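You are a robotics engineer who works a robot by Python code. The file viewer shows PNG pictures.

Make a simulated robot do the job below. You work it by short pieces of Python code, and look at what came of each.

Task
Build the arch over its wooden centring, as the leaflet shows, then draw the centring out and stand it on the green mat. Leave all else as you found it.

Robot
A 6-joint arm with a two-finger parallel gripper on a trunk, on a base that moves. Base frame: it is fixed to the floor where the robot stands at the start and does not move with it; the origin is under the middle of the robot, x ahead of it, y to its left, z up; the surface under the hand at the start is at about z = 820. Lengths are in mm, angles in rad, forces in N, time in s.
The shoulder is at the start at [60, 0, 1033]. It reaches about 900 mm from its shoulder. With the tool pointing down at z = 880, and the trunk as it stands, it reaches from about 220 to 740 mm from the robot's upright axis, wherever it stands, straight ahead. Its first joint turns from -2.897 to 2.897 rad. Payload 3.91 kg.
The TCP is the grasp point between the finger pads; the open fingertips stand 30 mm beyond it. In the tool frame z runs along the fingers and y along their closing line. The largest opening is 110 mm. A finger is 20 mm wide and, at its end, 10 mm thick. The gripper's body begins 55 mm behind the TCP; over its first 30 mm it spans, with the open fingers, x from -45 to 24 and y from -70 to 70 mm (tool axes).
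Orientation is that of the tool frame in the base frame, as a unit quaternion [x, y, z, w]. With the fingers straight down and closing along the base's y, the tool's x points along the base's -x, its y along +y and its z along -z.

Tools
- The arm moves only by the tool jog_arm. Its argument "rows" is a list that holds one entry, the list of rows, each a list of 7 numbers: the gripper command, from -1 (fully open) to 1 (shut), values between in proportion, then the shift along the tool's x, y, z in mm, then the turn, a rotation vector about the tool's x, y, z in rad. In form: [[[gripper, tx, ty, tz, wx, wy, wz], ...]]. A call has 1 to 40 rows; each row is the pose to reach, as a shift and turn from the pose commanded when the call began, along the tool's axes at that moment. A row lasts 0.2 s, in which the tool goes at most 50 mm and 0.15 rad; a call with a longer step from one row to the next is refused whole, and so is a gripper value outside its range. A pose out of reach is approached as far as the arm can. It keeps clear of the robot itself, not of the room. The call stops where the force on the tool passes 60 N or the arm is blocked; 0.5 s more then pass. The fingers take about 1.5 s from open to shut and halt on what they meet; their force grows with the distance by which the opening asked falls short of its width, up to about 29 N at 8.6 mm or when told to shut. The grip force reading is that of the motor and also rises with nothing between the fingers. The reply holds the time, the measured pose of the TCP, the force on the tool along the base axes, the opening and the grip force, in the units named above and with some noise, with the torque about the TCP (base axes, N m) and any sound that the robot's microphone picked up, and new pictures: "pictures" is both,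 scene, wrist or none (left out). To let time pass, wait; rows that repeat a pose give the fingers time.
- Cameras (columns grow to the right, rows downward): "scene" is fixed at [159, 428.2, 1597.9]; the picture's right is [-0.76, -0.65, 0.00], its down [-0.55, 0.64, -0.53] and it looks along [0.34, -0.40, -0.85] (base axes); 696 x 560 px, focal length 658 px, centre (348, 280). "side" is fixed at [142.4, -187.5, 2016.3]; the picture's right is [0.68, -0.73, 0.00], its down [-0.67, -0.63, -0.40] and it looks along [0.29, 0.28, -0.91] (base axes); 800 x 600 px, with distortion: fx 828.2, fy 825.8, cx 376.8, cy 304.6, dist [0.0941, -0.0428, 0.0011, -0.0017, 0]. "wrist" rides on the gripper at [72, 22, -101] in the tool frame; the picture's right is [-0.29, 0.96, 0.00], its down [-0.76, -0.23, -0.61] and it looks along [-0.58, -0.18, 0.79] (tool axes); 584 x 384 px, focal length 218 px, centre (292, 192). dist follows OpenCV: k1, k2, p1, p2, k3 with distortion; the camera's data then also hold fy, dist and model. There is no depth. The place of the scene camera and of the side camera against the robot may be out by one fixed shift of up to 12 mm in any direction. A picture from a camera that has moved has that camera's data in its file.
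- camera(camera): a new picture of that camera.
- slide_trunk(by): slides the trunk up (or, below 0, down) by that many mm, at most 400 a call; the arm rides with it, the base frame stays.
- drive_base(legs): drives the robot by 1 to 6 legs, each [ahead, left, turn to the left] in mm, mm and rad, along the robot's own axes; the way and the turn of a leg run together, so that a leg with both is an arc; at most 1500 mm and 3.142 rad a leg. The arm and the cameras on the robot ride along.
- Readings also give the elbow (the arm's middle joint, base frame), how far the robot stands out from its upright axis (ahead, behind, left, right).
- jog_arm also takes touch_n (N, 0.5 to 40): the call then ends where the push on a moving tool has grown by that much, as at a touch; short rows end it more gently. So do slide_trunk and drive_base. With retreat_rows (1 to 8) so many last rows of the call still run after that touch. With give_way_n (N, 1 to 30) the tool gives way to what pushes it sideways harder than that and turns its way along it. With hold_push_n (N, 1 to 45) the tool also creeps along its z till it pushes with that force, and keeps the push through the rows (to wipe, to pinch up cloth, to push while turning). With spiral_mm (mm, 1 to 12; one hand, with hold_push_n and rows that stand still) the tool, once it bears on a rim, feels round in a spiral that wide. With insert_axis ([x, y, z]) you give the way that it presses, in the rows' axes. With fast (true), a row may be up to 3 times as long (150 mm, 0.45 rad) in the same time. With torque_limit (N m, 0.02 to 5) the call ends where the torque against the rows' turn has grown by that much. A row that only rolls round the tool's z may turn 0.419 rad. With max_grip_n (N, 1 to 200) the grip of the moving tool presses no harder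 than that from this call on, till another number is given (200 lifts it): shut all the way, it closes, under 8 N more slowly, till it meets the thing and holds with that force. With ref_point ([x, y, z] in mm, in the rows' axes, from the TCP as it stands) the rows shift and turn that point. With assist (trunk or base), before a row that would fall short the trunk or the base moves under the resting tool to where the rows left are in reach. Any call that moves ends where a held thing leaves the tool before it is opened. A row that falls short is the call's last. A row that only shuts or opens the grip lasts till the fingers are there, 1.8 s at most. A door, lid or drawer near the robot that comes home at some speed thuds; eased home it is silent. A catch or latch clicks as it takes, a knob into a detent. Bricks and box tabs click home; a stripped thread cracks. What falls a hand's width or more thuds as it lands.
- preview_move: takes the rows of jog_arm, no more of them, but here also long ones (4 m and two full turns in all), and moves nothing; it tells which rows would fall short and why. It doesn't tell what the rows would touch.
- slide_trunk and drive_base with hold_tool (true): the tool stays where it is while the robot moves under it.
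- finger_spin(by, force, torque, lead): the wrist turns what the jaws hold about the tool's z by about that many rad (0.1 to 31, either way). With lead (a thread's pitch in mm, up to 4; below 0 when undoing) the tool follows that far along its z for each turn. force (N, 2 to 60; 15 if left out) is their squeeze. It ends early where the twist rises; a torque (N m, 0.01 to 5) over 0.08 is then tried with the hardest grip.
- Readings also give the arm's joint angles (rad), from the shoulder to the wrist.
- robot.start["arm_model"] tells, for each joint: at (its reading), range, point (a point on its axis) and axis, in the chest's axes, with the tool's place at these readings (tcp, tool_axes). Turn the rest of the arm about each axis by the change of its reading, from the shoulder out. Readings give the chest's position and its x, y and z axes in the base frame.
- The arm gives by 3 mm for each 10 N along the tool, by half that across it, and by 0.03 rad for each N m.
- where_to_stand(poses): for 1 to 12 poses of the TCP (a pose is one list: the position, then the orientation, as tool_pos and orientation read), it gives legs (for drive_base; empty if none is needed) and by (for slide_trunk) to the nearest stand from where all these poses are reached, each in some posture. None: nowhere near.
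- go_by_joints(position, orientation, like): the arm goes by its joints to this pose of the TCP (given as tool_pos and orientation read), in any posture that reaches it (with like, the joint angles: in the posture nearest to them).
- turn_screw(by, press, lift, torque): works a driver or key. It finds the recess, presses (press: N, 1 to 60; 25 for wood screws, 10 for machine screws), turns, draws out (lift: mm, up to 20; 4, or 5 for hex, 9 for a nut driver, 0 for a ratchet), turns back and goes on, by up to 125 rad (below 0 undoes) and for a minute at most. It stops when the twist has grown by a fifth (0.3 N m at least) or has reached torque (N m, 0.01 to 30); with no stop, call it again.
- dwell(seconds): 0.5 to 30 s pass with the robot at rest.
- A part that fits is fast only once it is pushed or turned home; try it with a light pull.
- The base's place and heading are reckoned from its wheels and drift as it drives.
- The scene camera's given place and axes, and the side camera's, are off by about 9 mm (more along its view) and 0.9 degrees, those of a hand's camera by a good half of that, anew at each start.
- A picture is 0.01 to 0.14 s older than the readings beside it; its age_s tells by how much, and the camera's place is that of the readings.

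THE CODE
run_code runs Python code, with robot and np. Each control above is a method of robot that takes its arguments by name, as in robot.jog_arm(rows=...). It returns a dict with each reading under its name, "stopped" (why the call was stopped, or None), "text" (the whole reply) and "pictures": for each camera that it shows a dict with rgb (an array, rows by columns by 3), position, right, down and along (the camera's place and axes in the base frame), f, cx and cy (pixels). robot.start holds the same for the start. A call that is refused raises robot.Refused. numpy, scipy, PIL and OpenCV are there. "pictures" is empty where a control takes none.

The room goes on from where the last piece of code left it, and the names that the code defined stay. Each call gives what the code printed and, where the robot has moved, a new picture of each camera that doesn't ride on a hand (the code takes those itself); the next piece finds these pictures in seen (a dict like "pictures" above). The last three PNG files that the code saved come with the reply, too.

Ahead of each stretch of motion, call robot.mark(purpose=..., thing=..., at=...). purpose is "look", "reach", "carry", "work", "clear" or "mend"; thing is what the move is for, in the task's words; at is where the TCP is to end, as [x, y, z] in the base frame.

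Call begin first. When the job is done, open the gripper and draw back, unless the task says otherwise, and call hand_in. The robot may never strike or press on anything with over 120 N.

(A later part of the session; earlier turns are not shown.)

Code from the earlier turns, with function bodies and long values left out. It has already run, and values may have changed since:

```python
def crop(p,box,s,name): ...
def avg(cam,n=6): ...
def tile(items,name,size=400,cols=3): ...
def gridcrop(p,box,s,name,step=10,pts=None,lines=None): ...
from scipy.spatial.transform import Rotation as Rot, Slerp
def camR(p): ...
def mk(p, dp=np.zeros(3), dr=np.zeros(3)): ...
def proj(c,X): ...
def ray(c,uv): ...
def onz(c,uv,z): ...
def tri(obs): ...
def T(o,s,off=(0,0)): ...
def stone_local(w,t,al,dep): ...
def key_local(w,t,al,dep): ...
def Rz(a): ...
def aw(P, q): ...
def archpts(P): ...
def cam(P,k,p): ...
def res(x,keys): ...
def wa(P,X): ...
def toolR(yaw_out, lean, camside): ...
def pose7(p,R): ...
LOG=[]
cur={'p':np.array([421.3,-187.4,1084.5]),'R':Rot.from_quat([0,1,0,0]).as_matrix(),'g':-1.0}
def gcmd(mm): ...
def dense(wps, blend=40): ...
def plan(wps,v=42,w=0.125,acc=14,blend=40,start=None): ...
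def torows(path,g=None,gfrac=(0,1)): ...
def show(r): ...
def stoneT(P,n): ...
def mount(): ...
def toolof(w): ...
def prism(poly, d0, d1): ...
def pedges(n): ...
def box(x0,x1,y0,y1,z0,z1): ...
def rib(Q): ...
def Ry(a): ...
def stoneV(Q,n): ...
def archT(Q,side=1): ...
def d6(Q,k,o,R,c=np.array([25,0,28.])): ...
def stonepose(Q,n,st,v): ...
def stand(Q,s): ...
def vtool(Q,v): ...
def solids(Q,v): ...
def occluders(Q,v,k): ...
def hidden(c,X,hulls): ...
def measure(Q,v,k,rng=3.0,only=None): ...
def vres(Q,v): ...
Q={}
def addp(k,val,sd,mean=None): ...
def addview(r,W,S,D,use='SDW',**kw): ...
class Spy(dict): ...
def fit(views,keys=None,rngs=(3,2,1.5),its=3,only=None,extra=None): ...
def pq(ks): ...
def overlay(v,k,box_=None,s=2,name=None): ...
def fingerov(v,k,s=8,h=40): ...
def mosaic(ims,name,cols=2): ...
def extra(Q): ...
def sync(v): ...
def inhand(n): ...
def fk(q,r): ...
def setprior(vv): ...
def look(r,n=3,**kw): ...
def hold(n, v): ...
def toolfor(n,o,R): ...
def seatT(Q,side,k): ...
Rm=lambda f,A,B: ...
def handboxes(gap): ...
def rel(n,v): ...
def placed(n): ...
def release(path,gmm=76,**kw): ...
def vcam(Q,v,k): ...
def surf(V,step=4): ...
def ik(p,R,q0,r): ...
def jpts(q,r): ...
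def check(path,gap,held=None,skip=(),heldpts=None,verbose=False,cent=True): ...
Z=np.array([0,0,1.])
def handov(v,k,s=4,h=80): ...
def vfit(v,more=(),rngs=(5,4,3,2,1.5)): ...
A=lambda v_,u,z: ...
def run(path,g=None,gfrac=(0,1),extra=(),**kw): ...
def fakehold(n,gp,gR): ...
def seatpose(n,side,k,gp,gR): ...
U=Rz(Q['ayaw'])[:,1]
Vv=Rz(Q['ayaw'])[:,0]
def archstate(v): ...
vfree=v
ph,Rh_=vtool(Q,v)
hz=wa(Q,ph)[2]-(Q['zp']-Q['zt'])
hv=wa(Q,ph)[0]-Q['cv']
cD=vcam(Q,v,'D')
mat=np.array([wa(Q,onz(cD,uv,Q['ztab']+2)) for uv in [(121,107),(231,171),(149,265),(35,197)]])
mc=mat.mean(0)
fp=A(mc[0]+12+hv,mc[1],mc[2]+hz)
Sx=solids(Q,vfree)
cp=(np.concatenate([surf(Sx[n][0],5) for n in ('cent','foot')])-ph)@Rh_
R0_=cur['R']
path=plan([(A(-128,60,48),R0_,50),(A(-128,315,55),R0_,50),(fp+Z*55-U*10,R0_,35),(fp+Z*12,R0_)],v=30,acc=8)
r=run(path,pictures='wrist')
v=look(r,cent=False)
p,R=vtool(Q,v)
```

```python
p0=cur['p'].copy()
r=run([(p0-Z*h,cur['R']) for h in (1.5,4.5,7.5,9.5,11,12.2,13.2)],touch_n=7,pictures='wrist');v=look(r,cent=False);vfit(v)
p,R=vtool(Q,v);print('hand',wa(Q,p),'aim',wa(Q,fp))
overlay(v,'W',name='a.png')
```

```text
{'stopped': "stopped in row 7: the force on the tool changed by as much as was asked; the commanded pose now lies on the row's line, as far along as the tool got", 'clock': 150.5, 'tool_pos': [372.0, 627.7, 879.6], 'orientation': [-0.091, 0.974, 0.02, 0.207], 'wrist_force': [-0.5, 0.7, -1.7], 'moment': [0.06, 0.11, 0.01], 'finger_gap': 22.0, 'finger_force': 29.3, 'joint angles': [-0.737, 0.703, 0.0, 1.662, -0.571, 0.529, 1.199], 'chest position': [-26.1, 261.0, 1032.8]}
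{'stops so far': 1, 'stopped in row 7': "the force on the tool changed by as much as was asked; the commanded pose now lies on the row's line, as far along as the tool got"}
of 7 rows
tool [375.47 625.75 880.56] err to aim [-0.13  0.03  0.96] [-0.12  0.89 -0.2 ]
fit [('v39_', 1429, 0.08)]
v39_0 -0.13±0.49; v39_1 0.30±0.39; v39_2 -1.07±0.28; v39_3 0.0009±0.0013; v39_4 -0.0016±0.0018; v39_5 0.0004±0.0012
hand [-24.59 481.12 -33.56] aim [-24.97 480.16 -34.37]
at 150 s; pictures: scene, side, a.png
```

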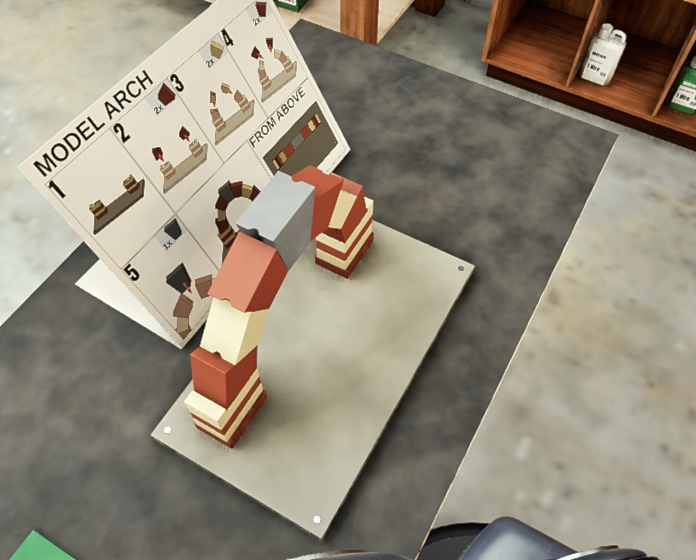

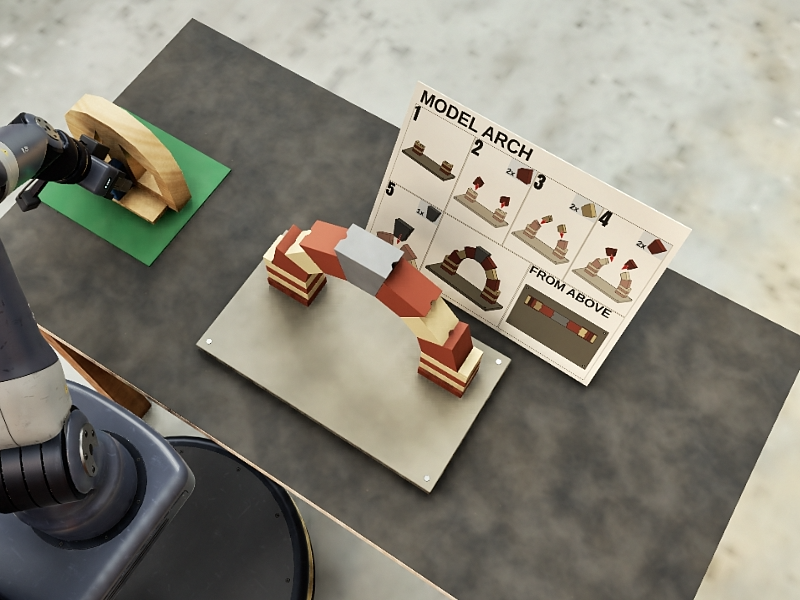

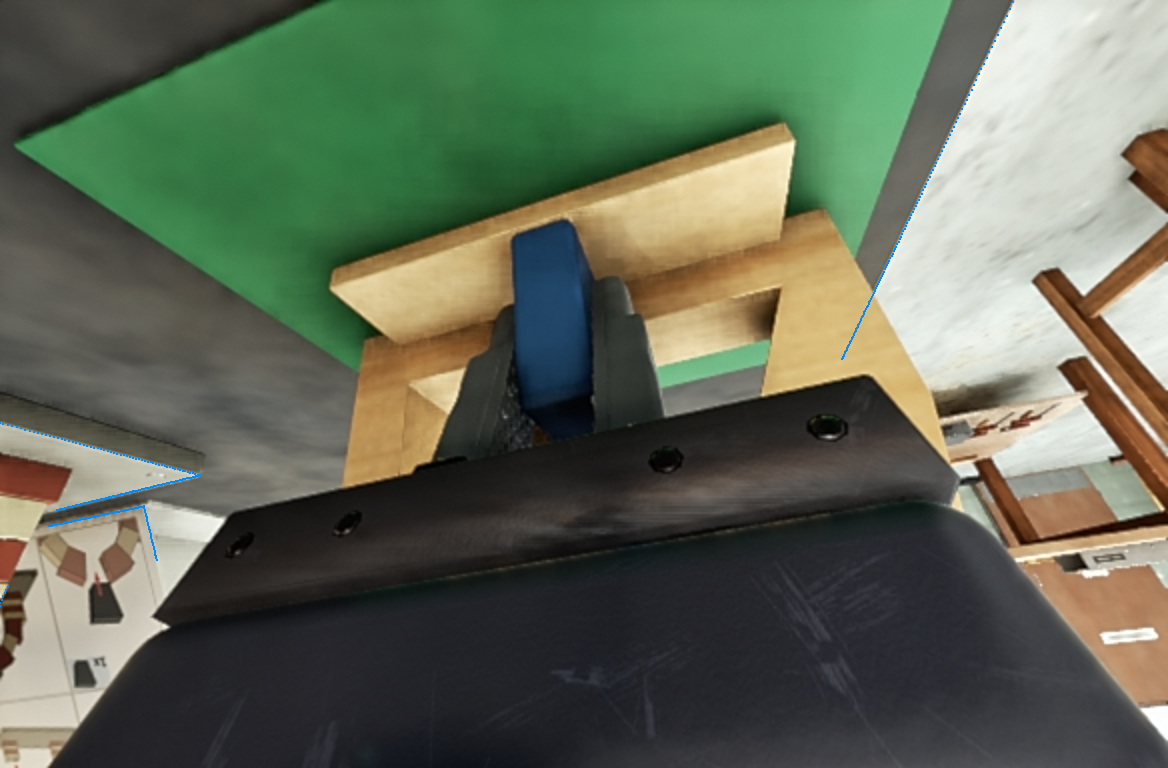

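```python
ep=cur['p']-cur['R'][:,2]*190-Vv*35
path=plan([(ep,cur['R'])],v=38,acc=11)
print(robot.preview_move(rows=[torows(path)])['text'])
robot.mark(purpose='clear',thing='centring on the green mat',at=[float(a) for a in ep])
rows=torows([(cur['p'],cur['R'])],gcmd(55))+torows(path,-1)
r=robot.jog_arm(rows=[rows],pictures='wrist');LOG.append(r);show(r);cur['p']=ep;cur['g']=-1
v=look(r,cent=False);vfit(v)
fit([v],keys=lambda k:k[0]=='a' and k[-2]=='_',rngs=(3,2,1.5),its=5)
for n in ('rC','cB','rA','K','rB','cA','rD'): rel(n,v)
crop(v['W'],(0,0,584,384),2,'a.png');crop(v['D'],(0,60,260,290),4,'b.png');overlay(v,'S',(0,0,500,560),2,name='c.png')
```

```text
every row is in reach
{'stopped': None, 'clock': 154.0, 'tool_pos': [263.4, 606.2, 1053.0], 'orientation': [-0.09, 0.974, 0.017, 0.207], 'wrist_force': [-0.3, 0.5, 0.2], 'moment': [0.01, -0.01, -0.03], 'finger_gap': 110.1, 'finger_force': 0.1, 'joint angles': [-0.949, 0.225, 0.0, 1.726, -0.41, 0.981, 1.145], 'chest position': [-26.5, 260.7, 1032.8]}
tool [ 266.51  605.05 1053.  ] err to aim [ 1.28  0.03 -0.17] [-4.43  1.13 -2.12]
fit [('v40_', 1782, 0.08)]
v40_0 -0.31±0.33; v40_1 -0.45±0.25; v40_2 -2.09±0.29; v40_3 0.0020±0.0007; v40_4 -0.0019±0.0009; v40_5 -0.0001±0.0007
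fit [('v40_', 1797, 0.09)]
rC from seat (out, across, up) [ 0.54 -0.07  0.07] mrad [-0.76  3.48 -0.91]
cB from seat (out, across, up) [-0.54  0.4  -0.15] mrad [ 2.37 -1.76  5.49]
rA from seat (out, across, up) [-1.12  0.16  0.04] mrad [-1.55  5.57 -0.87]
K from seat (out, across, up) [-0.41  0.4  -0.47] mrad [2.72 3.05 0.97]
rB from seat (out, across, up) [-0.55  0.27 -0.24] mrad [5.12 9.81 2.89]
cA from seat (out, across, up) [ 0.45  0.22 -0.18] mrad [-5.84 -0.84  4.36]
rD from seat (out, across, up) [0.82 0.26 0.06] mrad [-1.19  0.17 -0.43]
at 154 s; pictures: scene, side, a.png, b.png, c.png
```

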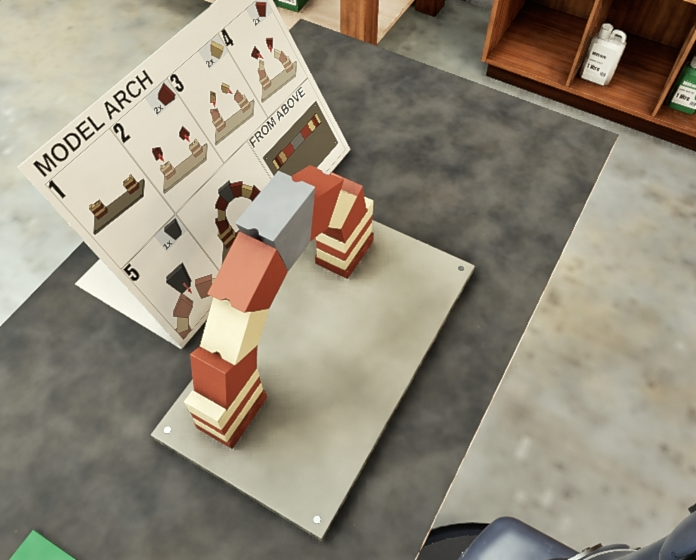

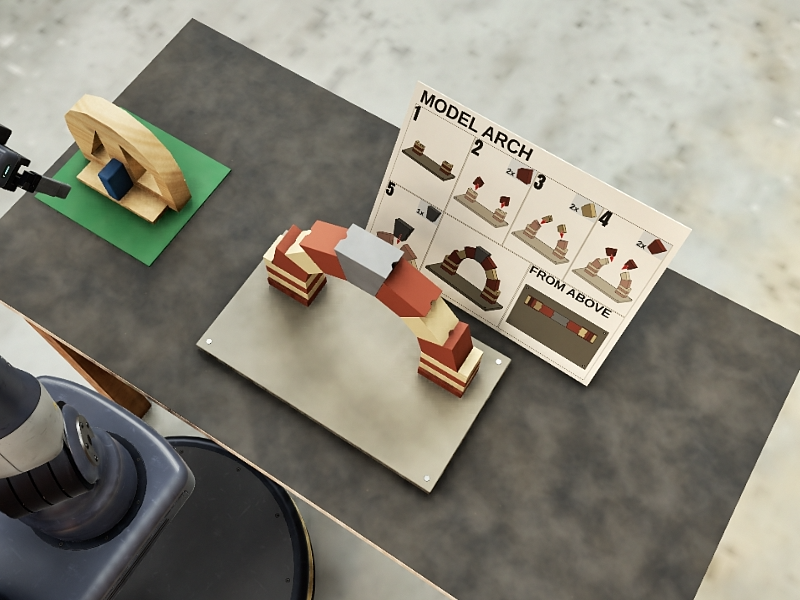

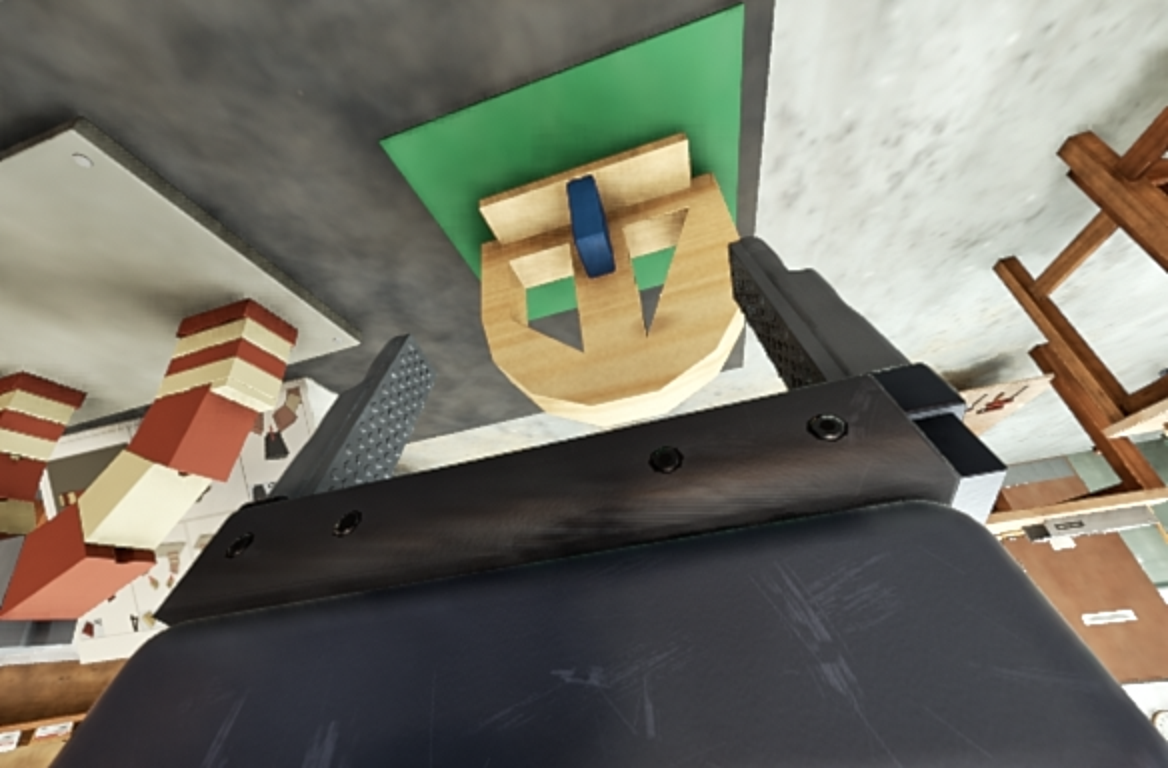

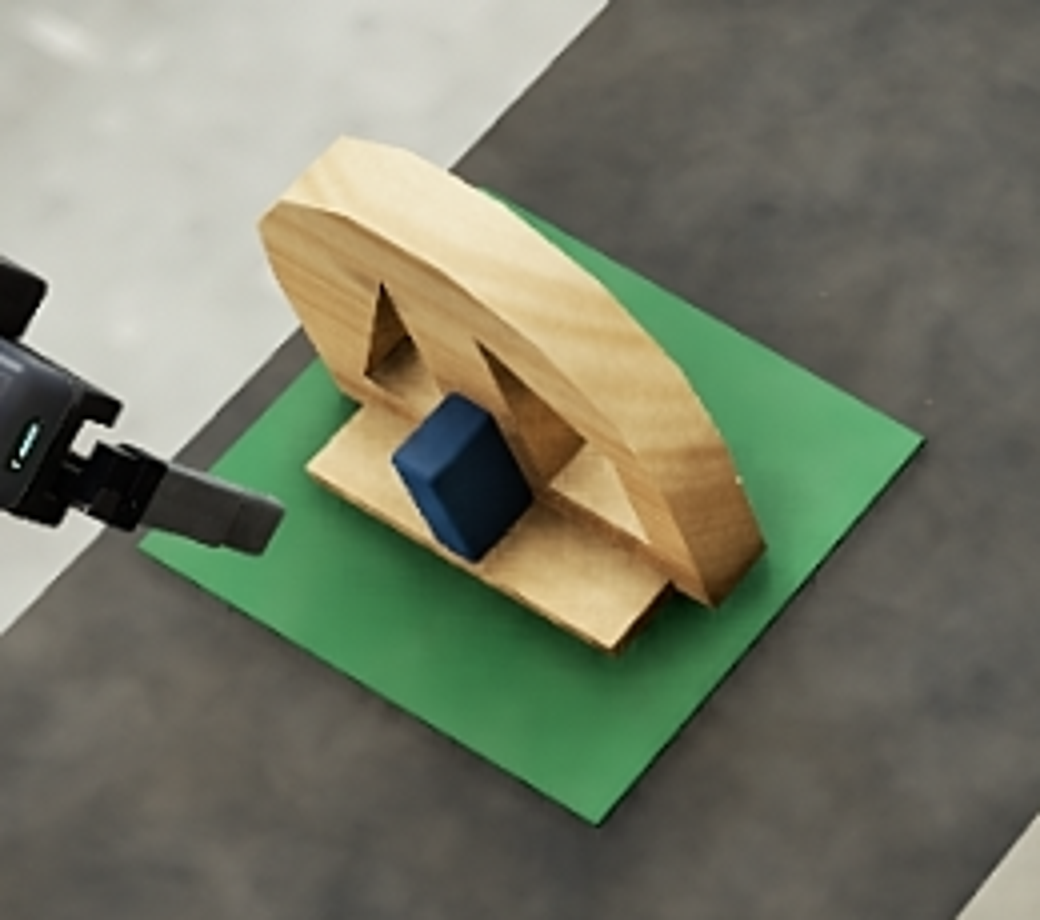

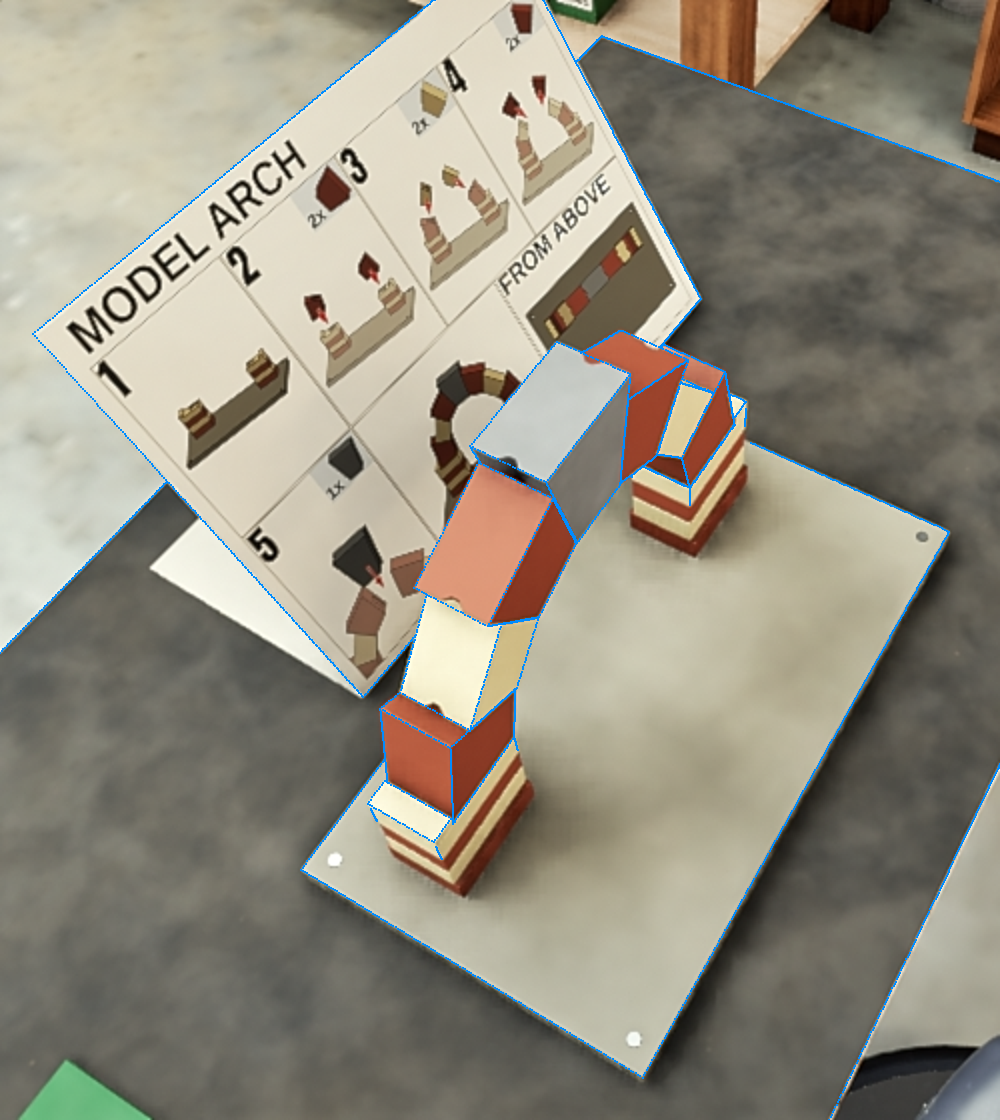

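Request:
hand_in()

```text
Handed in.
```

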